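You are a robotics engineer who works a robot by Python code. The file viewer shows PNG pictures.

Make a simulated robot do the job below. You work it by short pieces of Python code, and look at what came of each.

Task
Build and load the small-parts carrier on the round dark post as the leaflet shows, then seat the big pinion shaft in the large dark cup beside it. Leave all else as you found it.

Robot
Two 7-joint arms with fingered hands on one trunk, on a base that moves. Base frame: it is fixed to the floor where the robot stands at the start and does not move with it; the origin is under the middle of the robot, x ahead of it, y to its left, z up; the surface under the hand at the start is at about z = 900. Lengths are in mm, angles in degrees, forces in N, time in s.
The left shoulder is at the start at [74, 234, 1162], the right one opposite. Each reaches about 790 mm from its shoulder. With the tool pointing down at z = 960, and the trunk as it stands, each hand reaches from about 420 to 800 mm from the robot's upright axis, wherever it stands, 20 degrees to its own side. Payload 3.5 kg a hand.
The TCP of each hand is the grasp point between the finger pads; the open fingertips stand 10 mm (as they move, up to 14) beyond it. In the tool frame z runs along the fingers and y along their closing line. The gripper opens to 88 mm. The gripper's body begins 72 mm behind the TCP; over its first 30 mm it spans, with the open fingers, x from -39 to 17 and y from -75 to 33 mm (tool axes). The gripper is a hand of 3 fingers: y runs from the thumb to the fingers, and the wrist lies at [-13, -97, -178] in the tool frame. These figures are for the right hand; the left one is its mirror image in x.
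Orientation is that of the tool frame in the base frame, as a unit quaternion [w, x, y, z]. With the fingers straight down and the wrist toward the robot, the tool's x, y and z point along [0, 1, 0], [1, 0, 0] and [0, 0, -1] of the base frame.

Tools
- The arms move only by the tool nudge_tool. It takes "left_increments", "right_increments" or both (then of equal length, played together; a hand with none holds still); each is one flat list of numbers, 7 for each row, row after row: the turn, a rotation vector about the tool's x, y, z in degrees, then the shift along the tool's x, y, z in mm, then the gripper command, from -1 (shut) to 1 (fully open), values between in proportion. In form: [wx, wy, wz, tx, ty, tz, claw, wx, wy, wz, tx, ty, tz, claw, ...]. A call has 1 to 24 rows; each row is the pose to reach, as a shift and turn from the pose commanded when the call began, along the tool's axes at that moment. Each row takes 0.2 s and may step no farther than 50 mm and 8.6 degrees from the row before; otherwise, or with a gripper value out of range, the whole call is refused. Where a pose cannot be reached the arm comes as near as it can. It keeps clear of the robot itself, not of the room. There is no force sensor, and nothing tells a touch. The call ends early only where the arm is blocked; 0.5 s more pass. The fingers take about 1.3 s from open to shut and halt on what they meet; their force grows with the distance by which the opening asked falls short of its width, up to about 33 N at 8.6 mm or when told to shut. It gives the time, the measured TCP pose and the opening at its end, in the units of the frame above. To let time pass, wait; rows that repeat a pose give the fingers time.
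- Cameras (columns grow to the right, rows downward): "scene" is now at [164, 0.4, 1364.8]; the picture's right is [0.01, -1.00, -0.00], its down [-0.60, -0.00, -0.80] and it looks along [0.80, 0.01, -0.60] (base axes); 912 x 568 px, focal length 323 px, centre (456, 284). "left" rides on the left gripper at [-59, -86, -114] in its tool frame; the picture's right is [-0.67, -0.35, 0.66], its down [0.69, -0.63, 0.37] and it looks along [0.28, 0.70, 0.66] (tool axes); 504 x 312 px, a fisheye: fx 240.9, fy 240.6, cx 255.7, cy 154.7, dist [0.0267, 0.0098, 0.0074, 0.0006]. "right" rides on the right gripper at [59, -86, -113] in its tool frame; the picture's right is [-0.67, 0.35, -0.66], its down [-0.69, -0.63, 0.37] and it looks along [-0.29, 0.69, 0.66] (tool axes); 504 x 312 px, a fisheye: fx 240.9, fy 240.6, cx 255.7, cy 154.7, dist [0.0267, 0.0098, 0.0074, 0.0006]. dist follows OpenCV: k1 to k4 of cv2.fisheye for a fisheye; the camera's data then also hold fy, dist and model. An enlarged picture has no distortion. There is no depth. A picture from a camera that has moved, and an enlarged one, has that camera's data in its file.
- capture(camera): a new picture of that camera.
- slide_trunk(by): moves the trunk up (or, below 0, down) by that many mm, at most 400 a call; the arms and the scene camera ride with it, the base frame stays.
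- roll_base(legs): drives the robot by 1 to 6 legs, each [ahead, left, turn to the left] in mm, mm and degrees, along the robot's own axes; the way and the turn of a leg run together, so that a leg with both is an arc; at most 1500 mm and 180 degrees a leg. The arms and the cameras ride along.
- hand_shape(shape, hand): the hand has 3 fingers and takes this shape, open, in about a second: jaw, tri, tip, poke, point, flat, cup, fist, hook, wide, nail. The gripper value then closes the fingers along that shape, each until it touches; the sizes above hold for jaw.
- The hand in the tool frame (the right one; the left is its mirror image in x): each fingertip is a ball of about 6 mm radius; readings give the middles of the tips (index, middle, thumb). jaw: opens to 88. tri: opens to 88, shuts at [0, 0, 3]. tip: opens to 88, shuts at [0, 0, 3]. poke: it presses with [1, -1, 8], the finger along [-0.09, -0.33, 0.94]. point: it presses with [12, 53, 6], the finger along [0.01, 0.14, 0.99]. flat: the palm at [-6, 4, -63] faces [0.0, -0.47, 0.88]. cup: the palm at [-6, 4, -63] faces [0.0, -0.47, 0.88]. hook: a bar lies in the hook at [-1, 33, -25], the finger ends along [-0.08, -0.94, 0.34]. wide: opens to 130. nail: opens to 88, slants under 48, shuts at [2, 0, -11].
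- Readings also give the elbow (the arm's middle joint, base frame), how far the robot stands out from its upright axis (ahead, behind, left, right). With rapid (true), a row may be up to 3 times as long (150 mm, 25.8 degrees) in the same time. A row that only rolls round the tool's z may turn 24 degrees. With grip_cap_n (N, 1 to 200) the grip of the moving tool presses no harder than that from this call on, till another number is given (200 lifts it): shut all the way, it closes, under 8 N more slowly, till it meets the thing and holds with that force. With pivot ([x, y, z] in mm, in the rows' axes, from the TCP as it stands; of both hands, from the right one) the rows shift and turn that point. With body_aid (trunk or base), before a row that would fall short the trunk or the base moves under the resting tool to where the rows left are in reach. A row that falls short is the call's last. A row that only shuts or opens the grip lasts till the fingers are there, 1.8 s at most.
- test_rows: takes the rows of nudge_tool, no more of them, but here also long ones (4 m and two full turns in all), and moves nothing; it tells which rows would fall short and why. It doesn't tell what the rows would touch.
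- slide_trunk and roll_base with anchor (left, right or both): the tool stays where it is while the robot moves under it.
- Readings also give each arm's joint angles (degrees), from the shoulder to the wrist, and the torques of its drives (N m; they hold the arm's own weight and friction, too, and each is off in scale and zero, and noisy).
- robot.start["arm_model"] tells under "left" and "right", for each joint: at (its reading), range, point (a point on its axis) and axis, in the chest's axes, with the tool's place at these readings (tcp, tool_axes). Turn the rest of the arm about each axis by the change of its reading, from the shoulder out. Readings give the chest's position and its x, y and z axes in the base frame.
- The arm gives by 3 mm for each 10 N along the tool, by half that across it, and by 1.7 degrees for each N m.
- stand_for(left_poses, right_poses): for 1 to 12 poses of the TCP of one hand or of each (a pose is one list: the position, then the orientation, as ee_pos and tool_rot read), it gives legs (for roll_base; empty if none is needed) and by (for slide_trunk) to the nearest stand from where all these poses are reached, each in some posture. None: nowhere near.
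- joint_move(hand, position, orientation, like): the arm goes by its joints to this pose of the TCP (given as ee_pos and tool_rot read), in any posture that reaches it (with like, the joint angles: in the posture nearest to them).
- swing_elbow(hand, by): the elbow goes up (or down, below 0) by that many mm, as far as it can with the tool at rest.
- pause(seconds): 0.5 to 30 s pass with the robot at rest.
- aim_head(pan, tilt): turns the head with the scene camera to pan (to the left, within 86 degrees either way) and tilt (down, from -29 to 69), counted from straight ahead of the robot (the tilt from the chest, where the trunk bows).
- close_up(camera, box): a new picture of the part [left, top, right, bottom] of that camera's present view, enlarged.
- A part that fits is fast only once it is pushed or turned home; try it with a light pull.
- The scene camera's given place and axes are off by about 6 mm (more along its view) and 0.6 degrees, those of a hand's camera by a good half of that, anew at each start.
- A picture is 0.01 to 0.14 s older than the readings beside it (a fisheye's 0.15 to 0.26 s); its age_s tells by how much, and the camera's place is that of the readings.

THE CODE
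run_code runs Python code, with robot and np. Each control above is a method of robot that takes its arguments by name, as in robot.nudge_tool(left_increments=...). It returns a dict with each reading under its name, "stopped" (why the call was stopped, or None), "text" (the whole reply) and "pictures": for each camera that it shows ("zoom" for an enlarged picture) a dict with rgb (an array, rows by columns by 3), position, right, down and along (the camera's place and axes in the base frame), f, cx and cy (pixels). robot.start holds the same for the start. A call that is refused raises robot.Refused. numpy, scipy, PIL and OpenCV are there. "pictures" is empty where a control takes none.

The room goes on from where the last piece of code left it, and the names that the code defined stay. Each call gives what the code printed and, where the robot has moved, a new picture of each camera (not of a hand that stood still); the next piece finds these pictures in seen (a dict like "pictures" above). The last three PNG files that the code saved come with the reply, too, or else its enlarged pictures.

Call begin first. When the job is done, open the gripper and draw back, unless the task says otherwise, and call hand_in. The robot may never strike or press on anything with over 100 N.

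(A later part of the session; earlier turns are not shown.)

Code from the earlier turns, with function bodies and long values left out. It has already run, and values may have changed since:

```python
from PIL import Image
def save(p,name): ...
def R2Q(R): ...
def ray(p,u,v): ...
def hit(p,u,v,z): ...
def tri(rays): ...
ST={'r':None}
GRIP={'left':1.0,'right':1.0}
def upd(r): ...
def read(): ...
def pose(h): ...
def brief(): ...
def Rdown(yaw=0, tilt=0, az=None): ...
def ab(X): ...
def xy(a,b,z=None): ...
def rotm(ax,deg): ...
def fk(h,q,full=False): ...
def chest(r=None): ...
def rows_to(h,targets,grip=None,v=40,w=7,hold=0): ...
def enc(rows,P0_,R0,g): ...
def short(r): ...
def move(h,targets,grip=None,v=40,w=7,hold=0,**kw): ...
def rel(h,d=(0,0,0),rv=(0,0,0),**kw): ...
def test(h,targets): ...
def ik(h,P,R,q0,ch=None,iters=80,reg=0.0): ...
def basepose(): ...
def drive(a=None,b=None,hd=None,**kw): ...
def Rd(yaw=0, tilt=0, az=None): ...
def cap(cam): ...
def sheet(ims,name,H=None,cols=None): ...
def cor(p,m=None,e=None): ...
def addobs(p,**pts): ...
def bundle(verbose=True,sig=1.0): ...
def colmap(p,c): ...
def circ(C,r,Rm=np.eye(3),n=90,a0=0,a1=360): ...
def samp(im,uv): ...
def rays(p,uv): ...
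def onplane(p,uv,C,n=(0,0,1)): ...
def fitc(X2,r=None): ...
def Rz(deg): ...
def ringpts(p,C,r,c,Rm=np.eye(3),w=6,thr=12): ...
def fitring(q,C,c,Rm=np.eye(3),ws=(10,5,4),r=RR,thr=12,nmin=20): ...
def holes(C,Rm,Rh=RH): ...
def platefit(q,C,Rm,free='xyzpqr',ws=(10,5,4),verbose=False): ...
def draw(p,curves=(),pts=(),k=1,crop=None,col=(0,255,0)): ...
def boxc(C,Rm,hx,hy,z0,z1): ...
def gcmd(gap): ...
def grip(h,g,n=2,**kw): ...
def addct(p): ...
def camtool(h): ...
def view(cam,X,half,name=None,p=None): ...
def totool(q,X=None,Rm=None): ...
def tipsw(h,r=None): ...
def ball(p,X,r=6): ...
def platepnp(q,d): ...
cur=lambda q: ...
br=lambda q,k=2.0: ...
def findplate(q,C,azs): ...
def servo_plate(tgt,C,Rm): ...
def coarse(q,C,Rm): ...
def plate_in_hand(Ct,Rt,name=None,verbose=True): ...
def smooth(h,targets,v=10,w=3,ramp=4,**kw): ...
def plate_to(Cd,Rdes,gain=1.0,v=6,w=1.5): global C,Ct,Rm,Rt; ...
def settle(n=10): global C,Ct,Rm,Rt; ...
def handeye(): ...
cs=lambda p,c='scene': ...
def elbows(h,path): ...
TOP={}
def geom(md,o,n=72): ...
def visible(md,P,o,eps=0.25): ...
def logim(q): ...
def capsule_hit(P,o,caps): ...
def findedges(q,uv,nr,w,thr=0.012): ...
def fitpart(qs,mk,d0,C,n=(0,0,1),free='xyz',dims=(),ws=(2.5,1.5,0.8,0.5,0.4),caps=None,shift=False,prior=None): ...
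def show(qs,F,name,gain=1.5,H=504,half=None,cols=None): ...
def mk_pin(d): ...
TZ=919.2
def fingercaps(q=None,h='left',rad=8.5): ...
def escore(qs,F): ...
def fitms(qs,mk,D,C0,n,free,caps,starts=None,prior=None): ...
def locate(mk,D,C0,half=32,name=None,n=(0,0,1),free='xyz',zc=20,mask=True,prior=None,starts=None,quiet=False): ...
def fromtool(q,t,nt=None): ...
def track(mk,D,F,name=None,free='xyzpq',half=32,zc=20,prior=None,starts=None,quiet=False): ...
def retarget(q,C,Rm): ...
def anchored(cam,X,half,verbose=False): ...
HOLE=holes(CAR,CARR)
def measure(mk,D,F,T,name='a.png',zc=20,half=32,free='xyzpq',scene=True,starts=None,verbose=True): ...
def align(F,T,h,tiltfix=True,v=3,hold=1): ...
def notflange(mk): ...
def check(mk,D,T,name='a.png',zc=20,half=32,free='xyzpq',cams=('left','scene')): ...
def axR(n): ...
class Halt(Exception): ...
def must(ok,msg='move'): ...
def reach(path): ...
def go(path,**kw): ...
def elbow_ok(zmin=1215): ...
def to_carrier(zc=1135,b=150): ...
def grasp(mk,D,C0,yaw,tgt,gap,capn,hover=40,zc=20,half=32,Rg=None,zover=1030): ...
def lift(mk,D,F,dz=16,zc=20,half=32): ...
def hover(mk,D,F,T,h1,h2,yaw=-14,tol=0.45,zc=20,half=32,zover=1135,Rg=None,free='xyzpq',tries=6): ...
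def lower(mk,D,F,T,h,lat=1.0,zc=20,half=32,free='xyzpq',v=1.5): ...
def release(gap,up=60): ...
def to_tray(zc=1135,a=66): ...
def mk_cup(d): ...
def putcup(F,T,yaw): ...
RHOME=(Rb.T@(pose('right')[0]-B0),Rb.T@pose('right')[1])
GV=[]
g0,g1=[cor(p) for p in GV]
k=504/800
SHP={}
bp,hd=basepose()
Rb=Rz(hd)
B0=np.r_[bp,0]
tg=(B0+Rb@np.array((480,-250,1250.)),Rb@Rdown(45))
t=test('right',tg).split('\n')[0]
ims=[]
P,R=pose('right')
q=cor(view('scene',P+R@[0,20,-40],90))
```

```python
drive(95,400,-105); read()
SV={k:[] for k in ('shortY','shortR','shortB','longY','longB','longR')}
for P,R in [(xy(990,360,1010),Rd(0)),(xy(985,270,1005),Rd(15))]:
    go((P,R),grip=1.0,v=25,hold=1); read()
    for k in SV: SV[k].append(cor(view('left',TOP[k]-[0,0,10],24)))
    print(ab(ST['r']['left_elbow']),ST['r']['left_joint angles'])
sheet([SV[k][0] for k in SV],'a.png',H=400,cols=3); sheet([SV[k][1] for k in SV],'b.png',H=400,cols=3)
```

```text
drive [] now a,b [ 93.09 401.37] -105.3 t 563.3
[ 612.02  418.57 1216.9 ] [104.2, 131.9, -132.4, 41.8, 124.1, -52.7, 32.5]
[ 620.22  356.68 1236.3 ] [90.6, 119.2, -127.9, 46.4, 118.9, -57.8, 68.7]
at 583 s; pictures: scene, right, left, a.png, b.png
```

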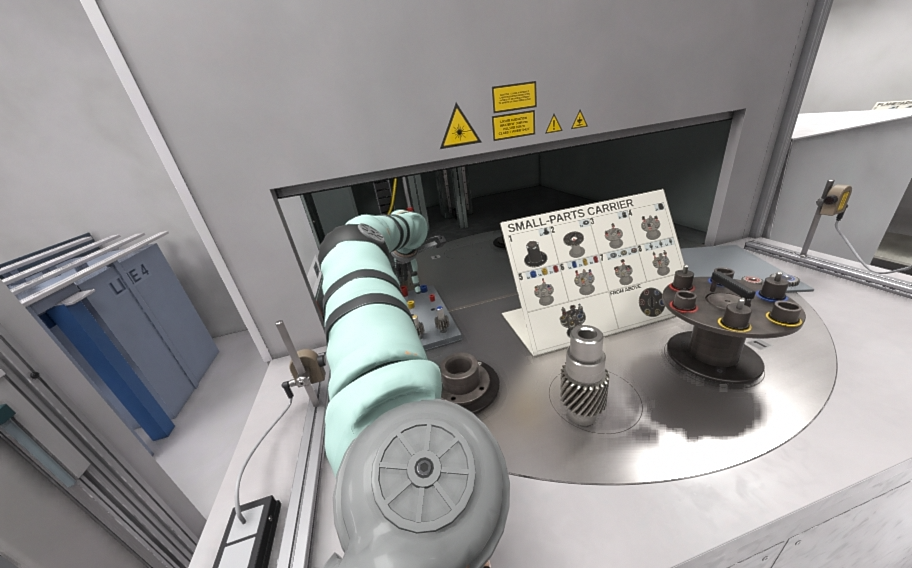

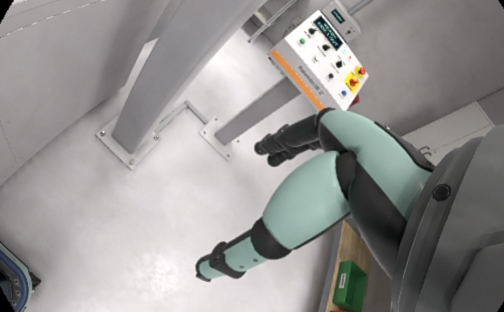

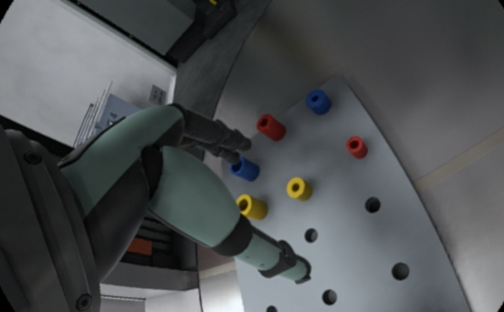

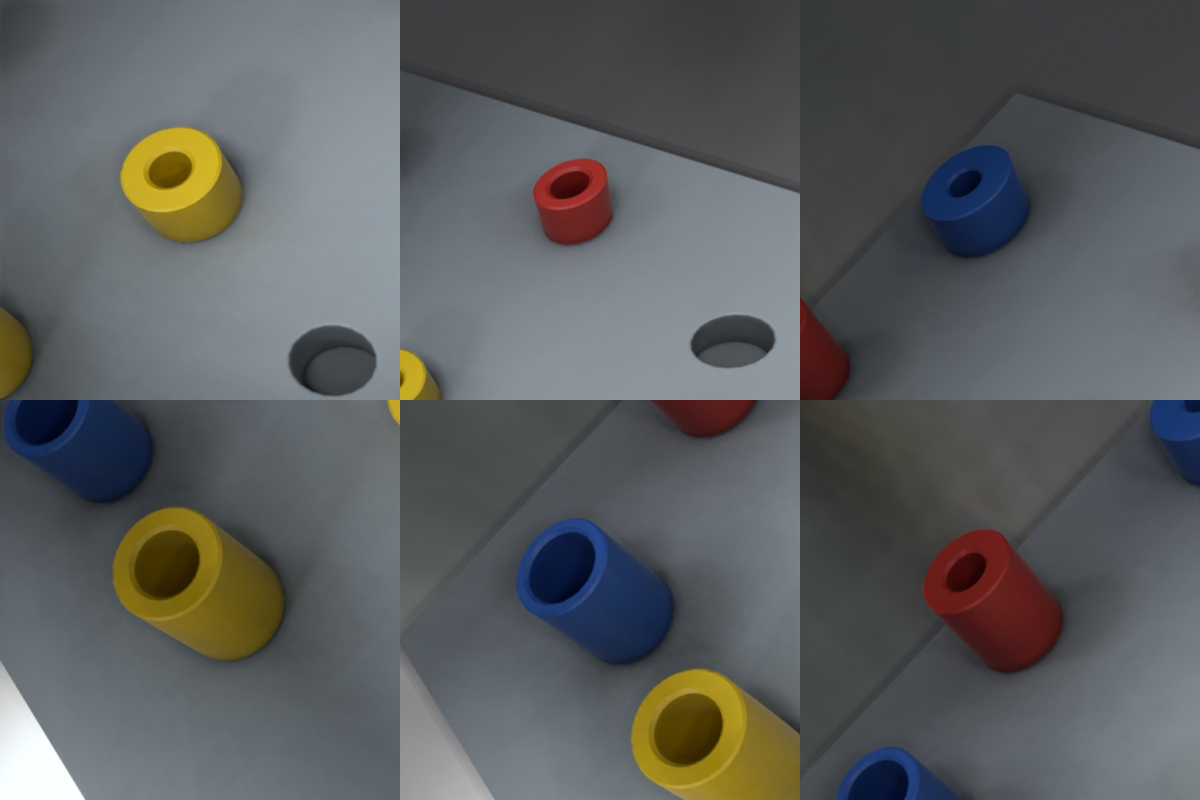

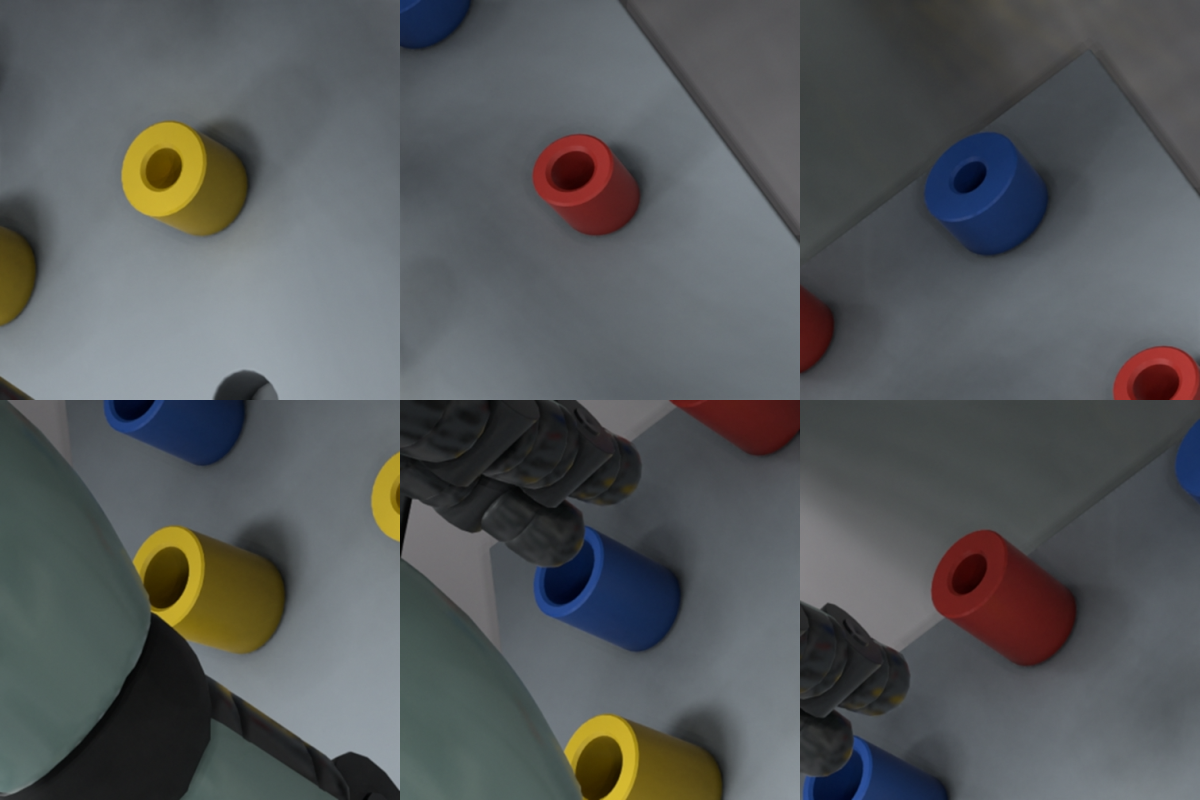

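```python
def mk_slv(d):
    c=d['c']; ci=d['ci']; hb=d['hb']
    return dict(solid=[(d['ri'],d['rb'],c*0.6,hb-c),(d['ri']+ci*0.5,d['rb']-c*0.5,0,hb-c*0.4),(d['ri']+ci,d['rb']-c,0,hb+0.05)],
      circ=[(d['rb']-0.1,c*0.8),(d['rb'],hb-c),(d['rb']-c,hb),(d['ri']+ci,hb),(d['ri'],hb-ci)],sil=[(d['rb'],1.5,hb-1.5)])
DS={'shortY':(9.5,4.3,16),'shortR':(7.5,4.3,16),'shortB':(11.8,4.3,16),'longY':(11,6.5,28),'longB':(11,8,28),'longR':(11,5.2,28)}
POS={}; ims=[]
for k in SV:
    rb,ri,hb=DS[k]; D=dict(rb=rb,ri=ri,hb=hb,c=0.5,ci=0.8); qs=SV[k][:1] if k in('longY','longB') else SV[k]
    best=None
    for sh in [(0,0),(1.2,0),(-1.2,0),(0,1.2),(0,-1.2),(2.5,0)]:
        G=fitpart(qs,mk_slv,D,np.r_[TOP[k][:2],TZ]+xy(*sh,0),free='xy',dims=['rb','ri','hb'],ws=(2,1.2,0.7,0.45,0.35),shift=len(qs)>1); G['sc']=escore(qs,G)
        if best is None or G['sc']>best['sc']: best=G
        if best['inl'][0][0]>0.85*best['inl'][0][1]: break
    G=fitpart(qs,mk_slv,best['d'],best['C'],free='xy',dims=['rb','ri','hb','c','ci'],ws=(0.7,0.45,0.35,0.3),shift=len(qs)>1)
    print(k,ab(G['C']),{a:round(float(b),2) for a,b in G['d'].items()},'%.3f'%G['med'],G['inl']); POS[k]=G['C']; DS[k]={a:float(b) for a,b in G['d'].items()}
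    show(qs[:1],G,'t.png',H=400); ims.append(np.array(Image.open('t.png')))
import os; os.remove('t.png'); sheet(ims,'a.png',cols=3)
```

```text
shortY [1018.08  280.15  919.2 ] {'rb': 9.74, 'ri': 4.14, 'hb': 16.12, 'c': -0.01, 'ci': 0.14} 0.034 [(199, 200), (185, 200)]
shortR [1026.64  214.21  919.2 ] {'rb': 7.71, 'ri': 4.11, 'hb': 16.14, 'c': -0.04, 'ci': 0.06} 0.039 [(171, 174), (173, 174)]
shortB [1098.75  227.88  919.2 ] {'rb': 11.71, 'ri': 4.09, 'hb': 16.22, 'c': -0.01, 'ci': 0.15} 0.033 [(218, 223), (223, 223)]
longY [1022.33  336.51  919.2 ] {'rb': 11.34, 'ri': 6.67, 'hb': 28.2, 'c': 0.52, 'ci': 0.83} 0.026 [(220, 241)]
longB [1072.31  336.92  919.2 ] {'rb': 11.3, 'ri': 8.15, 'hb': 28.33, 'c': 0.52, 'ci': 0.82} 0.034 [(232, 254)]
longR [1102.34  289.01  919.2 ] {'rb': 11.23, 'ri': 5.12, 'hb': 28.17, 'c': 0.51, 'ci': 0.79} 0.039 [(209, 225), (204, 225)]
at 583 s; pictures: a.png
```

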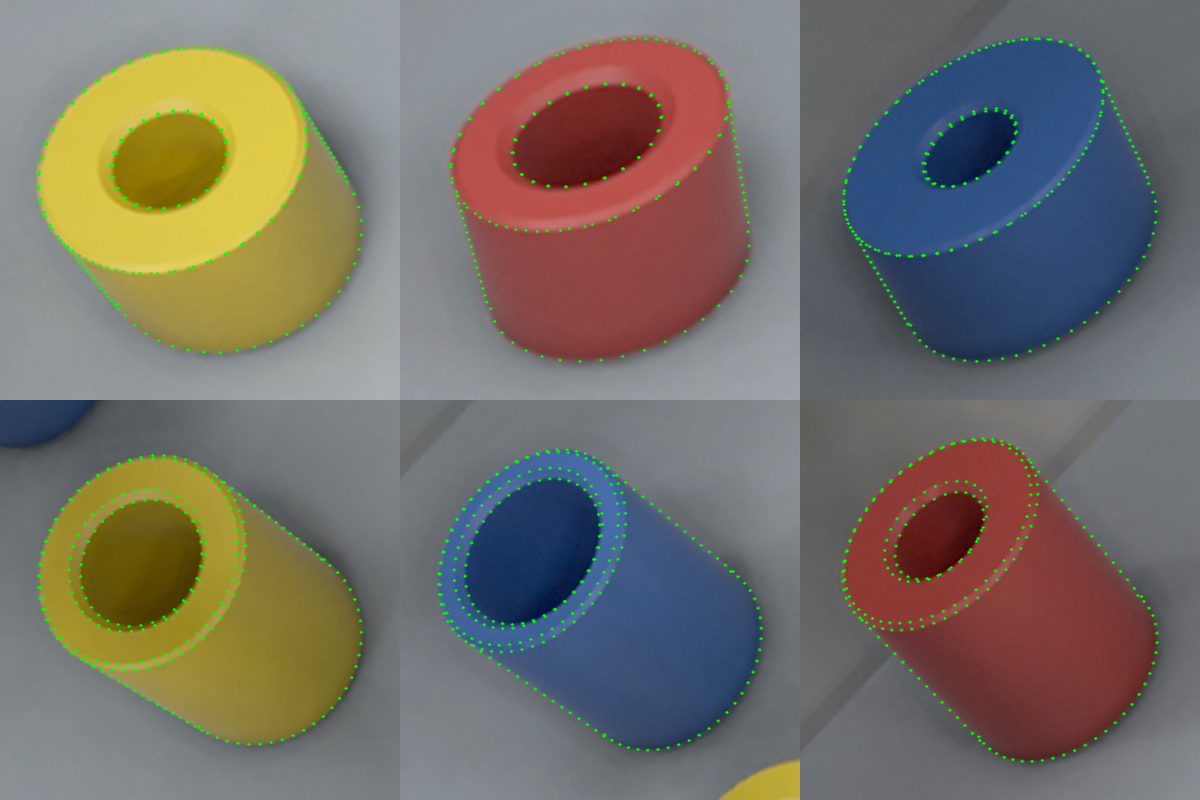

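```python
for k in ('shortY','shortR','shortB'):
    D=dict(DS[k],c=0.5,ci=0.8,hb=16.8); G=fitpart(SV[k],mk_slv,D,POS[k],free='xy',dims=['rb','ri','hb'],ws=(0.5,0.35,0.3),shift=True)
    DS[k]={a:float(b) for a,b in G['d'].items()}; POS[k]=G['C']; print(k,ab(G['C']),{a:round(b,2) for a,b in DS[k].items()},G['inl'])
def grasp(mk,D,C0,yaw,tgt,gap,capn,hover=40,zc=20,half=32,Rg=None,zover=1030):
    Rg=Rd(yaw) if Rg is None else Rg; tgt=np.array(tgt,float); G=C0-Rg@tgt
    must(reach([(np.r_[G[:2],zover],Rg),(G,Rg)]),'grasp out of reach')
    go([(np.r_[G[:2],max(zover,G[2]+hover)],Rg),(G+[0,0,hover],Rg)],grip=gcmd(gap),v=25,hold=1); read()
    F=locate(mk,D,C0,free='xy',zc=zc,half=half,starts=[(0,(3,2,1.2,0.7,0.5)),(0,(1.5,0.9,0.6,0.4)),(1.5,(2,1.2,0.7,0.5)),(-1.5,(2,1.2,0.7,0.5))])
    must(F['inl'][0][0]>0.55*F['inl'][0][1],'locate failed')
    for k,left in enumerate((12,0)):
        P,R=pose('left'); e=R@(F['t']-tgt)+[0,0,left]
        must(move('left',[(P+[e[0],e[1],0],R),(P+e,R)],v=8,hold=1)); read()
        F['t']=F['t']-R.T@e; F=find(mk,D,F,zc,half); must(F['inl'][0][0]>0.55*F['inl'][0][1],'lost the part')
    for k in range(2):
        e=F['t']-tgt; must(np.linalg.norm(e)<3.5,'not centred')
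        if np.linalg.norm(e)<1.0: break
        rel('left',pose('left')[1]@e,hold=1); read(); F['t']=tgt.copy(); F=find(mk,D,F,zc,half)
    grip('left',-1,n=3,grip_cap_n=capn); read()
    return track(mk,D,F,name='a.png',zc=zc,half=half)
def find(mk,D,F,zc,half,free='xyz'):
    return track(mk,D,F,free=free,zc=zc,half=half,starts=[(0,(2.5,1.5,0.9,0.6,0.4)),(0,(1.2,0.7,0.4)),(-1.5,(2,1.2,0.7,0.4)),(1.5,(2,1.2,0.7,0.4))])
k='shortY'; D=DS[k]
F=grasp(mk_slv,D,POS[k],0,(1.3,-0.7,13.5),30,4,zc=8,half=24,Rg=Rd(-2,3.5),zover=985,hover=35)
print(ST['r']['left_fingertips'])
F=lift(mk_slv,D,F,zc=8,half=24); print(ST['r']['left_fingertips'])
```

```text
shortY [1017.9  280.1  919.2] {'rb': 9.74, 'ri': 4.16, 'hb': 17.05, 'c': 0.5, 'ci': 0.8} [(183, 200), (180, 200)]
shortR [1026.4   214.29  919.2 ] {'rb': 7.71, 'ri': 4.15, 'hb': 17.14, 'c': 0.5, 'ci': 0.8} [(157, 174), (162, 174)]
shortB [1098.31  227.9   919.2 ] {'rb': 11.69, 'ri': 4.11, 'hb': 17.08, 'c': 0.5, 'ci': 0.8} [(84, 225), (206, 225)]
left hand would fall short: row 2 (row 2: joint 1, 3 at its end (1 is at the shoulder); short by 52.0 mm and 0.0 degrees; another posture of the arm reaches the last pose; with body_aid the robot looks for a place from which the rows are in reach)
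Traceback (most recent call last):
  File "code87", line 24, in <module>
    F=grasp(mk_slv,D,POS[k],0,(1.3,-0.7,13.5),30,4,zc=8,half=24,Rg=Rd(-2,3.5),zover=985,hover=35)
  File "code87", line 7, in grasp
    must(reach([(np.r_[G[:2],zover],Rg),(G,Rg)]),'grasp out of reach')
    ~~~~^^^^^^^^^^^^^^^^^^^^^^^^^^^^^^^^^^^^^^^^^^^^^^^^^^^^^^^^^^^^^^
  File "code72", line 7, in must
    if not ok: raise Halt(msg)
               ^^^^^^^^^^^^^^^
Halt: grasp out of reach
at 585 s; pictures: scene
```

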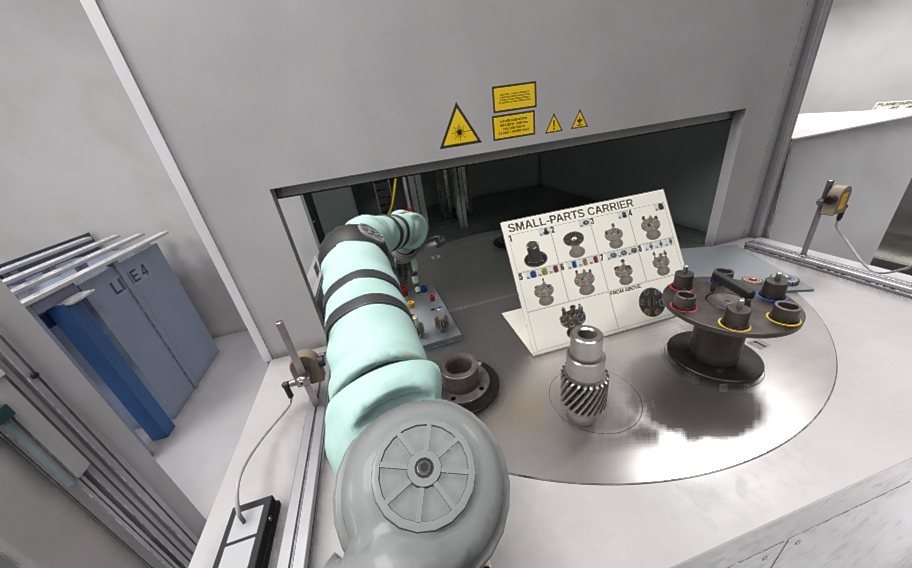

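```python
Rg=Rd(-2,3.5); G=POS['shortY']-Rg@np.array([1.3,-0.7,13.5]); print(ab(G),ST['r']['left_joint angles'])
for via in [(1000,200,1000),(990,170,990),(1005,220,990),(980,150,1000)]:
    print(via,test('left',[(xy(*via),Rd(0,3.5)),(np.r_[G[:2],985],Rg),(G,Rg)]).split('\n')[0][:150])
```

```text
[1017.73  278.8   932.72] [90.6, 119.2, -127.9, 46.4, 118.9, -57.8, 68.7]
(1000, 200, 1000) every row is in reach
(990, 170, 990) every row is in reach
(1005, 220, 990) every row is in reach
(980, 150, 1000) every row is in reach
at 588 s; pictures: scene
```

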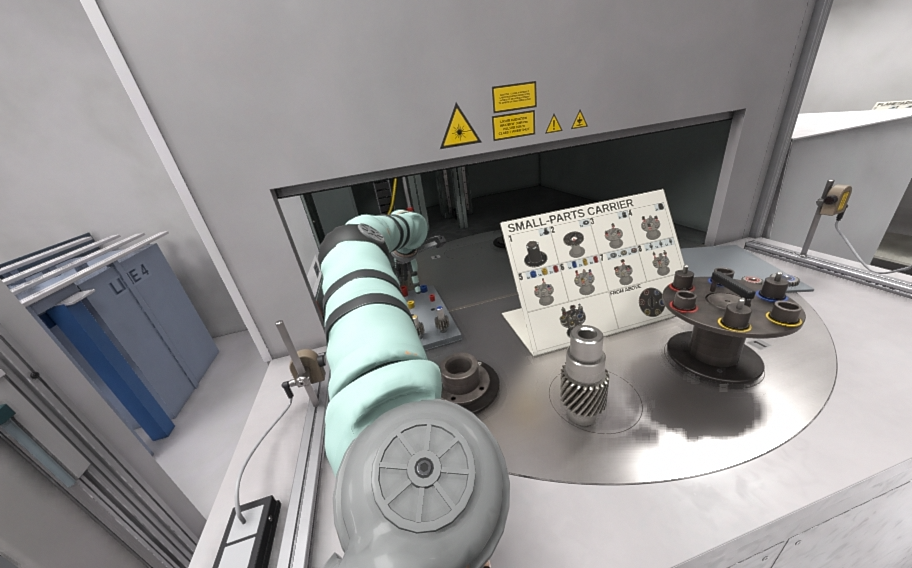

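```python
go((xy(1000,200,1000),Rd(0,3.5)),v=25); print(ST['r']['left_joint angles'])
k='shortY'; D=DS[k]
F=grasp(mk_slv,D,POS[k],0,(1.3,-0.7,13.5),30,4,zc=8,half=24,Rg=Rd(-2,3.5),zover=985,hover=35)
print(ST['r']['left_fingertips'],ST['r']['left_joint angles'])
F=lift(mk_slv,D,F,zc=8,half=24); print(ST['r']['left_fingertips'])
```

```text
[84.2, 106.9, -137.3, 35.4, 143.4, -44.3, 42.4]
part [1020.28  280.33  919.2 ] n [0. 0.] in tool [ 1.99  0.09 49.55] [0.18 3.38] med 0.07 sc 0.170 [(141, 153)]
part [1017.34  280.98  918.89] n [-0.08  0.01] in tool [ 1.56 -1.97 24.5 ] [0.18 3.38] med 0.03 sc 0.176 [(151, 157)] gap 31.7
part [1017.57  280.34  920.53] n [-0.03 -0.01] in tool [ 1.83 -0.79 12.96] [0.18 3.38] med 0.03 sc 0.174 [(178, 183)] gap 31.7
part [1016.95  280.81  920.71] n [-0.66 -0.1 ] in tool [ 2.33 -1.32 12.93] [0.07 2.75] med 0.02 sc 0.173 [(144, 150)] gap 13.1
[[-5.2, 12.0, 3.2], [9.9, 11.9, 3.4], [0.6, -14.4, 2.5]] [-28.9, 91.4, 3.9, 31.1, 114.0, -47.2, 40.3]
part [1018.63  280.43  933.75] n [-0.63  0.46] in tool [ 2.42 -0.73 13.45] [0.71 2.78] med 0.02 sc 0.163 [(134, 141)] gap 12.7
[[-5.2, 12.0, 3.2], [8.9, 11.7, 4.0], [0.6, -14.4, 2.5]]
at 615 s; pictures: scene, left, a.png, b.png
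```

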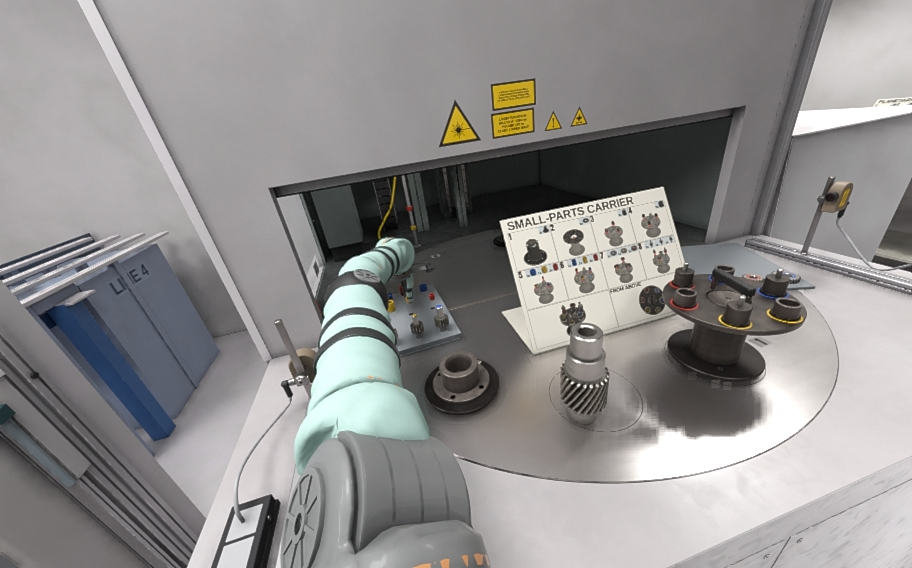

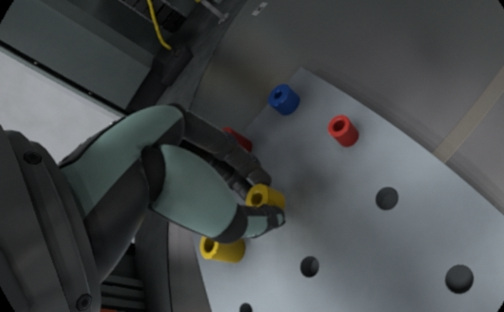

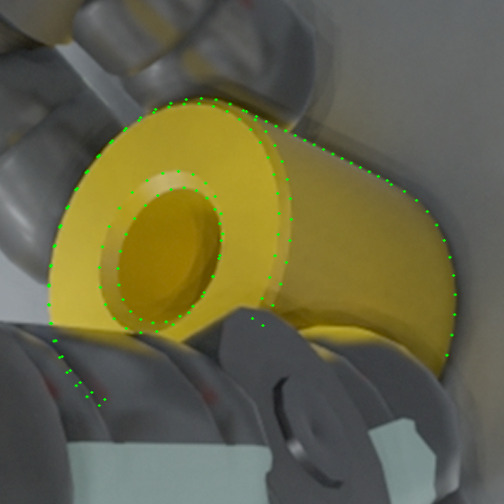

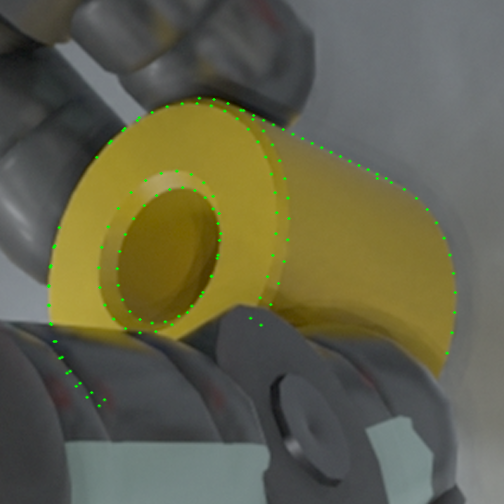

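```python
def stepgo(path,v=20,zmin=1120):
    for tg in path:
        go(tg,v=v); e=ab(ST['r']['left_elbow']); print(ab(pose('left')[0]).round(),'elbow',e.round(),ST['r']['left_joint angles'])
        must(e[2]>zmin,'elbow low')
Rg=pose('left')[1]
stepgo([(xy(1012,280,985),Rg),(xy(990,200,1010),Rd(-5,3)),(xy(930,180,1040),Rd(-10,3)),(xy(850,170,1070),Rd(-10,3)),(xy(750,120,1100),Rd(-10,3)),(xy(680,70,1135),Rd(-10,3))])
F=track(mk_slv,D,F,zc=8,half=24,name='a.png')
```

```text
[1013.  281.  984.] elbow [ 630.  374. 1191.] [-50.8, 96.0, 20.3, 34.5, 121.9, -49.5, 40.9]
[ 990.  199. 1012.] elbow [ 632.  355. 1203.] [-44.9, 98.9, 27.8, 40.5, 109.0, -58.1, 52.4]
[ 930.  180. 1039.] elbow [ 626.  417. 1179.] [-48.8, 85.2, 59.2, 67.0, 87.1, -79.8, 68.1]
[ 848.  170. 1070.] elbow [ 622.  451. 1156.] [-48.0, 77.4, 70.7, 91.4, 88.3, -103.1, 87.7]
[ 752.  121. 1102.] elbow [ 625.  421. 1175.] [-45.9, 83.2, 72.4, 106.4, 101.6, -124.0, 114.4]
[ 678.   68. 1132.] elbow [ 628.  371. 1217.] [-48.3, 96.1, 76.2, 108.7, 116.6, -135.7, 135.0]
part [ 680.39   70.35 1119.59] n [0.6  1.51] in tool [ 2.57 -0.86 13.39] [1.65 3.41] med 0.03 sc 0.163 [(119, 128)] gap 14.4
at 630 s; pictures: scene, left, a.png
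```

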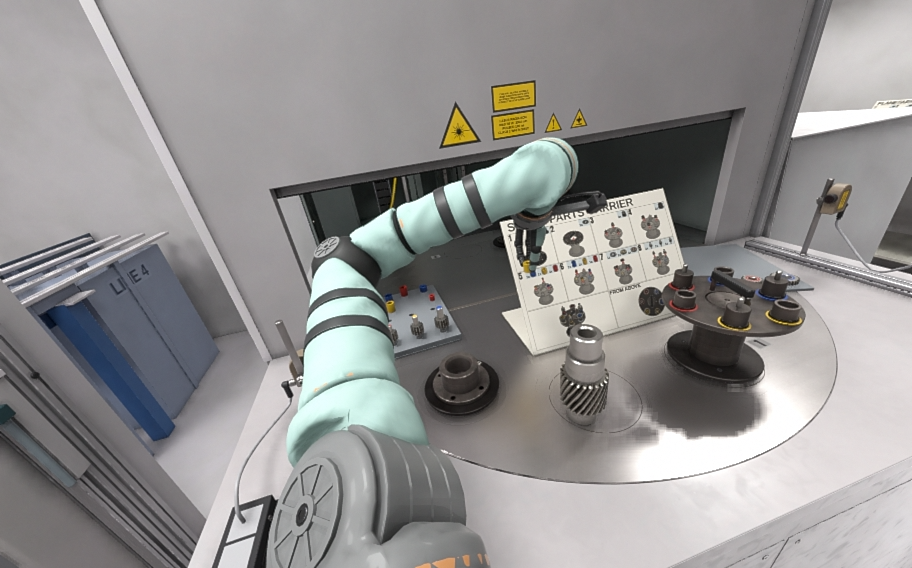

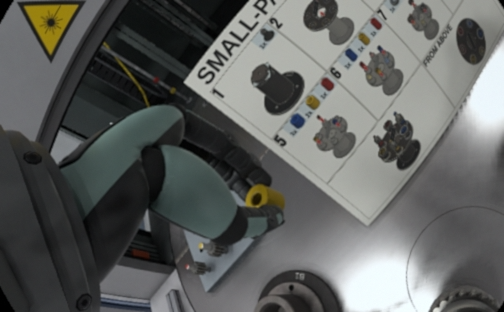

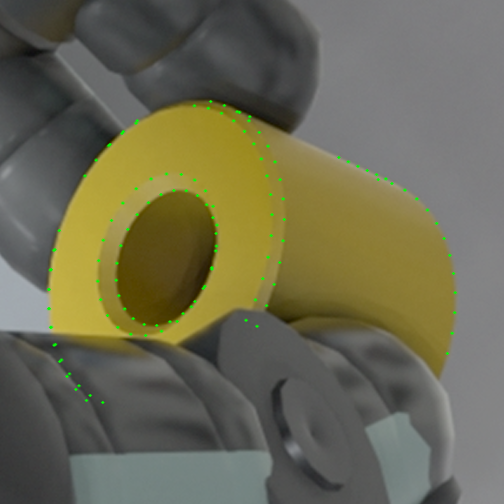

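```python
elbow_ok(1270); print(ST['r']['left_joint angles'],ab(ST['r']['left_elbow']))
drive(70,150,-105); robot.aim_head(pan=50,tilt=32); read()
OFF={0:(-0.31,-0.33),2:(0.37,0.06),4:(-0.28,0.01),1:(0.25,-0.05),3:(-0.34,0.23),5:(-0.11,0.35)}
def seat(i,z): return HOLE[i]+xy(*OFF[i],z)
def upright(F,yaw):
    R=Rd(yaw); return axR(R@F['nt']).T@R
T=seat(4,29.8)
for yaw in (25,15,5):
    Rg=upright(F,yaw); G=T+[0,0,18]-Rg@F['t']
    if reach([(np.r_[G[:2],1135],Rg),(G,Rg)]): break
print('yaw',yaw)
F=hover(mk_slv,D,F,T,27,19,Rg=Rg,zc=8,half=24,tol=0.4); save(F['qs'][1],'b.png'); print(ST['r']['left_joint angles'])
```

```text
elbow raised 1217.0 -> 1239.3
[-63.6, 96.9, 87.2, 108.3, 114.1, -129.0, 132.6] [ 622.72  376.71 1239.3 ]
drive [] now a,b [ 70.8  148.79] -105.1 t 636.3
left hand would fall short: row 1, 2 (row 1: joint 1, 7 at its end (1 is at the shoulder); short by 101.0 mm and 23.0 degrees; another posture of the arm reaches the last pose; with body_aid the robot looks for a place from which the rows are in reach)
left hand would fall short: row 1, 2 (row 1: joint 1, 7 at its end (1 is at the shoulder); short by 90.0 mm and 14.0 degrees; another posture of the arm reaches the last pose; with body_aid the robot looks for a place from which the rows are in reach)
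left hand would fall short: row 1, 2 (row 1: joint 1, 7 at its end (1 is at the shoulder); short by 75.0 mm and 8.0 degrees; another posture of the arm reaches the last pose; with body_aid the robot looks for a place from which the rows are in reach)
yaw 5
left hand would fall short: row 1, 2 (row 1: joint 1, 7 at its end (1 is at the shoulder); short by 75.0 mm and 8.0 degrees; another posture of the arm reaches the last pose; with body_aid the robot looks for a place from which the rows are in reach)
Traceback (most recent call last):
  File "code91", line 13, in <module>
    F=hover(mk_slv,D,F,T,27,19,Rg=Rg,zc=8,half=24,tol=0.4); save(F['qs'][1],'b.png'); print(ST['r']['left_joint angles'])
  File "code73", line 4, in hover
    go([(np.r_[G[:2],max(zover,G[2])],Rg),(G,Rg)],v=20,hold=1); elbow_ok(1200); read()
    ~~^^^^^^^^^^^^^^^^^^^^^^^^^^^^^^^^^^^^^^^^^^^^^^^^^^^^^^^^
  File "code72", line 13, in go
    must(reach(path),'out of reach'); must(move('left',path,**kw))
    ~~~~^^^^^^^^^^^^^^^^^^^^^^^^^^^^
  File "code72", line 7, in must
    if not ok: raise Halt(msg)
               ^^^^^^^^^^^^^^^
Halt: out of reach
at 640 s; pictures: scene, right, left
```

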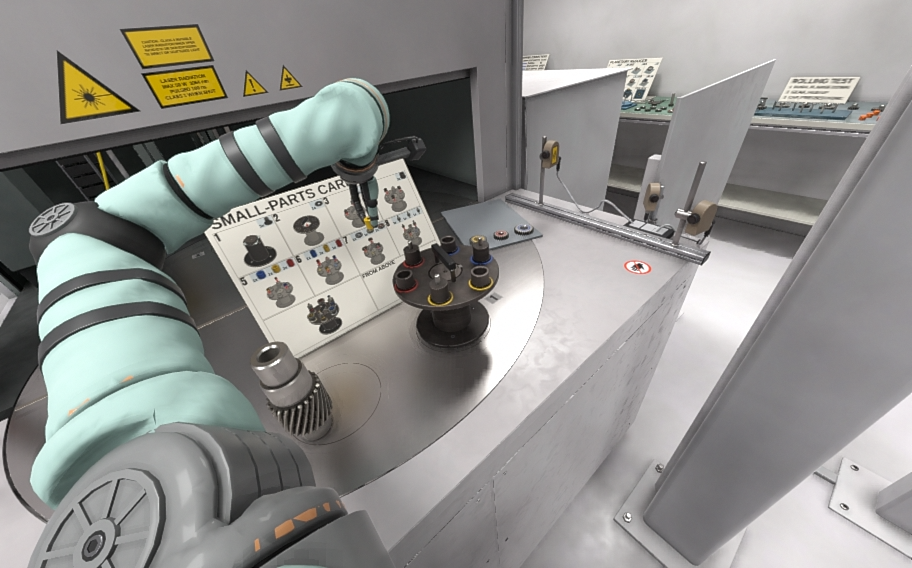

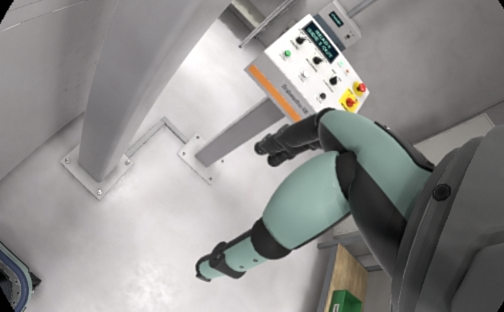

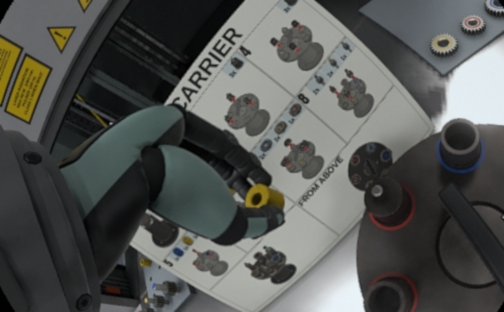

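```python
def fkw(q):
    cp,cR=chest(); P,R,pts,_=fk('left',q,True); return cR@P+cp,cR@R,cR@pts[3]+cp
def simj(qa,qb,n=8):
    for t in np.linspace(0,1,n+1):
        P,R,E=fkw(np.array(qa)*(1-t)+np.array(qb)*t); print(round(t,2),ab(P).round(),'z-axis',ab(R[:,2]).round(2),'elbow',ab(E).round())
qa=np.array(ST['r']['left_joint angles']); P,R=pose('left')
qb,e=ik('left',xy(640,-180,1160),Rd(-10,3),[55,125,-45,112,117,-100,117]); print(qb,e)
simj(qa,qb)
```

```text
[  54.87  131.94  -41.    113.17  119.55 -107.02  123.39] 0.061634911385468054
0.0 [ 660. -177. 1135.] z-axis [ 0.05 -0.01 -1.  ] elbow [ 602.  128. 1238.]
0.12 [ 627. -208. 1113.] z-axis [ 0.01  0.01 -1.  ] elbow [ 603.  101. 1233.]
0.25 [ 598. -231. 1103.] z-axis [ 0.01  0.04 -1.  ] elbow [ 600.   77. 1239.]
0.38 [ 579. -246. 1103.] z-axis [ 0.03  0.06 -1.  ] elbow [ 593.   60. 1254.]
0.5 [ 572. -251. 1111.] z-axis [ 0.07  0.07 -0.99] elbow [ 584.   54. 1273.]
0.62 [ 578. -248. 1125.] z-axis [ 0.1   0.07 -0.99] elbow [ 574.   60. 1294.]
0.75 [ 594. -234. 1142.] z-axis [ 0.12  0.06 -0.99] elbow [ 566.   77. 1311.]
0.88 [ 616. -211. 1155.] z-axis [ 0.1   0.03 -0.99] elbow [ 560.  104. 1321.]
1.0 [ 640. -180. 1160.] z-axis [ 0.05 -0.01 -1.  ] elbow [ 556.  137. 1320.]
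at 640 s; pictures: none, as the robot has not moved
```

```python
def jpath(qb,n=4,zmin=1125):
    qa=np.array(ST['r']['left_joint angles']); off=pose('left')[0]-fkw(qa)[0]
    zs=[fkw(qa+(qb-qa)*t)[0][2]+off[2] for t in np.linspace(0,1,13)]; must(min(zs)>zmin,'joint path low %.0f'%min(zs))
    for t in np.linspace(0,1,n+1)[1:]:
        q=qa+(qb-qa)*t; P,R,E=fkw(q)
        r=upd(robot.joint_move(hand='left',position=[float(v) for v in P+off],orientation=[float(v) for v in R2Q(R)],like=[float(v) for v in q]))
        print(ab(pose('left')[0]).round(),r['left_joint angles'],short(r))
rel('left',(0,0,40),v=20); print(ST['r']['left_joint angles'])
qb,e=ik('left',xy(640,-190,1185),Rd(-10,3),[55,125,-45,112,117,-100,117]); print(qb,e)
jpath(qb); read(); F=track(mk_slv,D,F,zc=8,half=24,name='a.png')
```

```text
[-58.3, 99.2, 89.6, 103.9, 121.8, -140.0, 135.3]
[  53.85  128.47  -34.69  108.28  123.24 -115.18  124.62] 0.005862612467723308
[ 607. -230. 1148.] [-41.3, 107.1, 69.4, 104.1, 121.9, -133.1, 132.2] []
[ 583. -250. 1145.] [-9.0, 113.5, 34.0, 105.7, 122.2, -127.7, 129.9] []
[ 597. -235. 1171.] [25.7, 124.8, -6.0, 107.4, 122.3, -115.6, 124.6] []
[ 638. -194. 1181.] [53.5, 128.6, -34.0, 108.0, 123.7, -115.6, 124.8] []
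part [ 637.39 -190.36 1168.5 ] n [-1.48 -0.41] in tool [ 3.  -0.7 13.1] [-0.36  1.71] med 0.02 sc 0.174 [(123, 130)] gap 14.8
at 653 s; pictures: scene, left, a.png
```

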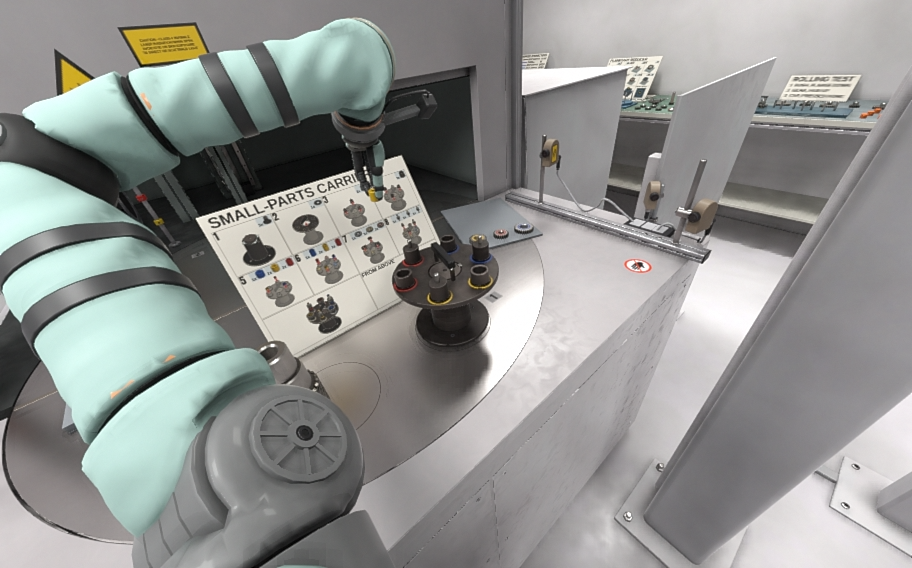

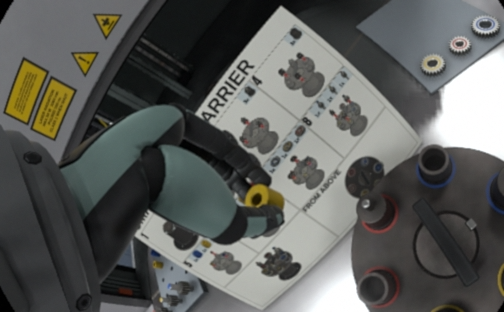

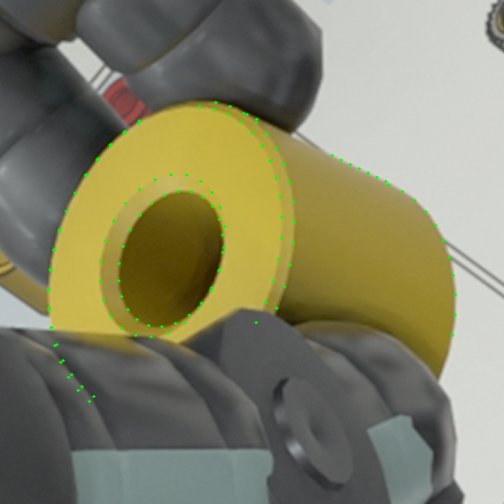

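```python
def pickyaw(F,T,yaws,h=18,zover=1135):
    for yaw in yaws:
        Rg=upright(F,yaw); G=T+[0,0,h]-Rg@F['t']
        if test('left',[(np.r_[G[:2],zover],Rg),(G,Rg),(G-[0,0,h+3],Rg),(G+[0,0,40],Rg)]).startswith('every'): print('yaw',yaw); return Rg
    raise Halt('no yaw')
Rg=pickyaw(F,T,(22,12,2,-10))
F=hover(mk_slv,D,F,T,27,19,Rg=Rg,zc=8,half=24,tol=0.4); save(F['qs'][1],'b.png'); print(ST['r']['left_joint angles'])
```

```text
yaw 12
 hand only: off [ 0.89 -0.56 27.31] n [-0.3   0.25] [(126, 133)]
 off [ 0.76 -0.72 27.49] n [-0.42  0.37] in tool [ 2.87 -0.46 12.99] [-0.22  1.22] med 0.04 [(128, 135), (134, 150)] gap 14.1
 hand only: off [-0.51 -0.81 18.87] n [-0.14  2.46] [(128, 132)]
 off [-0.4  -0.77 18.82] n [-0.46  2.44] in tool [ 2.11 -0.46 13.19] [1.8  1.61] med 0.04 [(124, 131), (131, 148)] gap 13.4
 hand only: off [-0.23 -0.24 18.93] n [ 0.38 -0.02] [(121, 126)]
 off [ 0.03 -0.11 18.76] n [-0.26 -0.09] in tool [ 2.25 -0.21 13.38] [1.77 1.37] med 0.05 [(120, 127), (126, 145)] gap 13.4
[0.7, 140.3, 7.4, 119.4, 143.3, -112.9, 170.0]
at 676 s; pictures: scene, left, a.png, b.png
```

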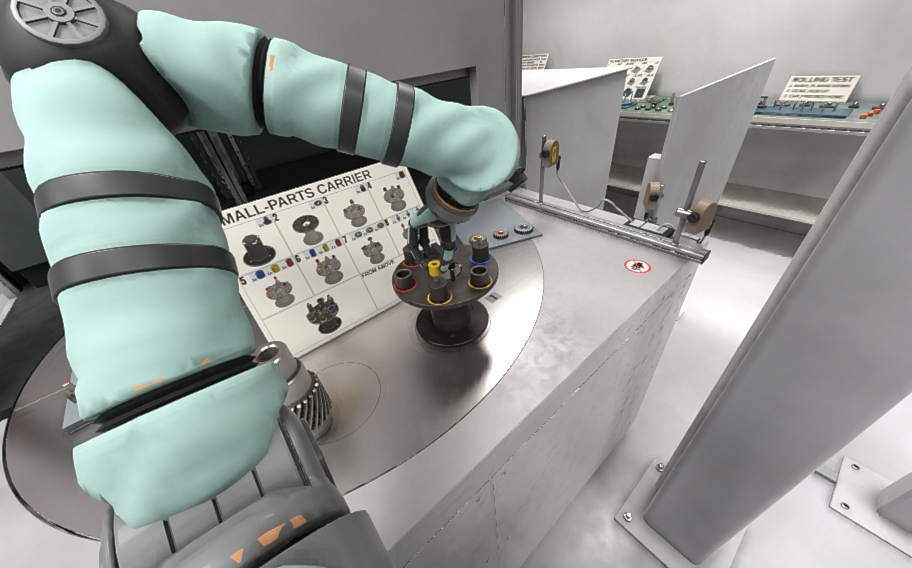

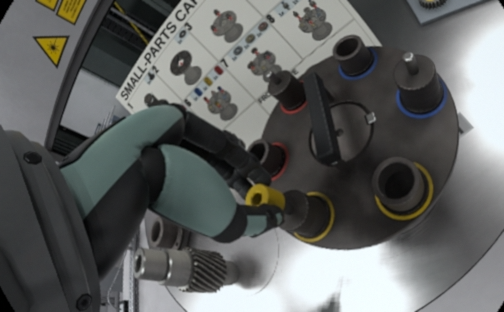

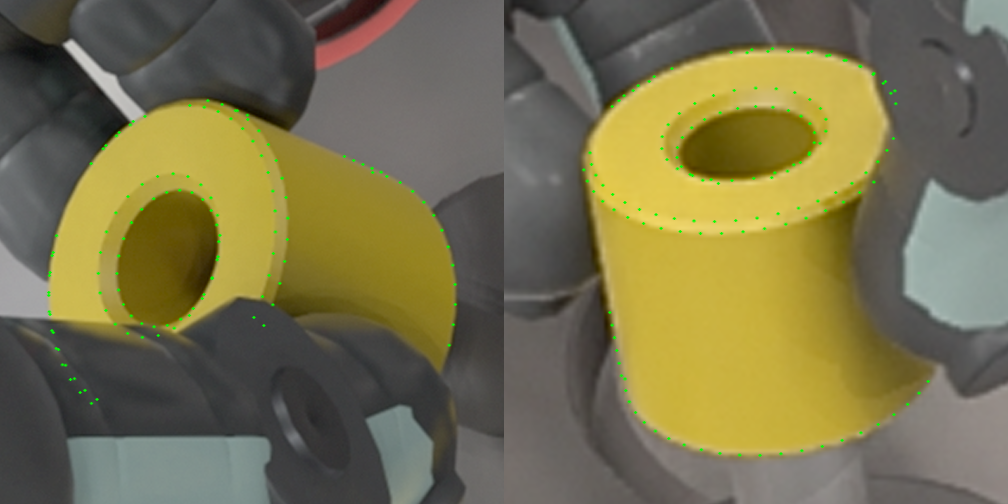

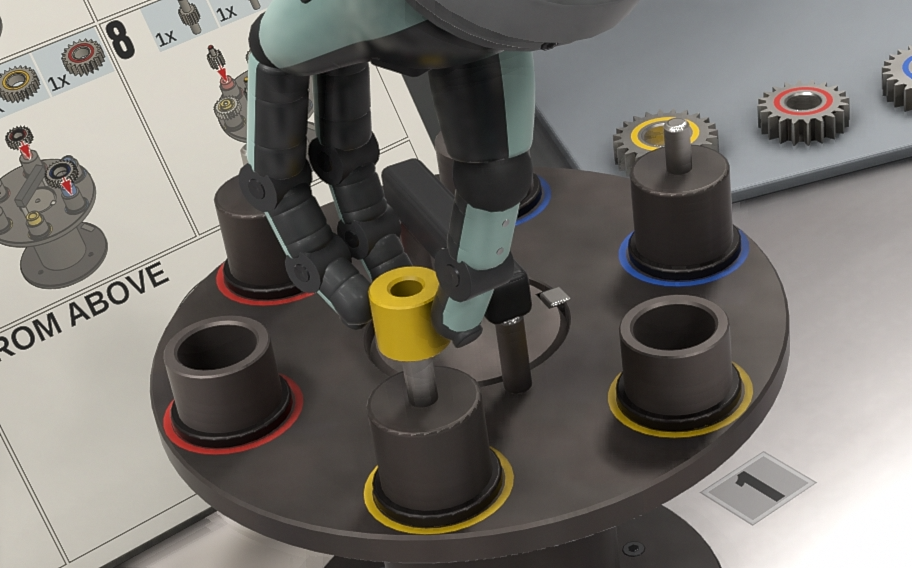

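```python
def slide(mk,D,F,T,hs,zc,half,lag=1.6):
    for h in hs:
        t0=F['t'].copy(); F=lower(mk,D,F,T,h,lat=0.7,zc=zc,half=half)
        must((F['C']-T)[2]<max(h,0)+lag or abs(F['t'][2]-t0[2])<0.7,'held up')
    return F
F=slide(mk_slv,D,F,T,(12,5,-0.7),8,24)
must((F['C']-T)[2]<1.5,'not down')
release(30,45); G=check(mk_slv,D,T,'b.png',zc=8,half=24); print(ST['r']['left_joint angles'])
```

```text
hand only: off [ 0.19 -0.09 12.19] n [-0.48 -0.02] [(128, 133)]
 off [ 0.49  0.18 11.86] n [-0.75 -0.13] in tool [ 2.16 -0.22 13.43] [1.82 0.87] med 0.05 [(122, 128), (126, 141)] gap 13.2
 hand only: off [-0.73 -0.08  5.11] n [-0.02  1.15] [(117, 125)]
 off [-0.68  0.01  5.1 ] n [-0.04  0.9 ] in tool [ 2.06 -0.32 13.02] [2.69 1.78] med 0.05 [(116, 124), (128, 142)] gap 15.1
 hand only: off [ 0.02 -0.12 -0.06] n [-0.39  0.24] [(121, 131)]
 off [-0.04 -0.14  0.03] n [-0.4   0.07] in tool [ 1.99 -0.15 12.77] [1.95 1.29] med 0.03 [(119, 133), (127, 148)] gap 13.6
 seat: off [-0.14 -0.11  0.05] n [-0.07  0.15] med 0.03 [(179, 186), (177, 199)]
[4.8, 141.7, 6.1, 117.4, 147.3, -116.3, 168.2]
at 707 s; pictures: scene, left, a.png, b.png
```

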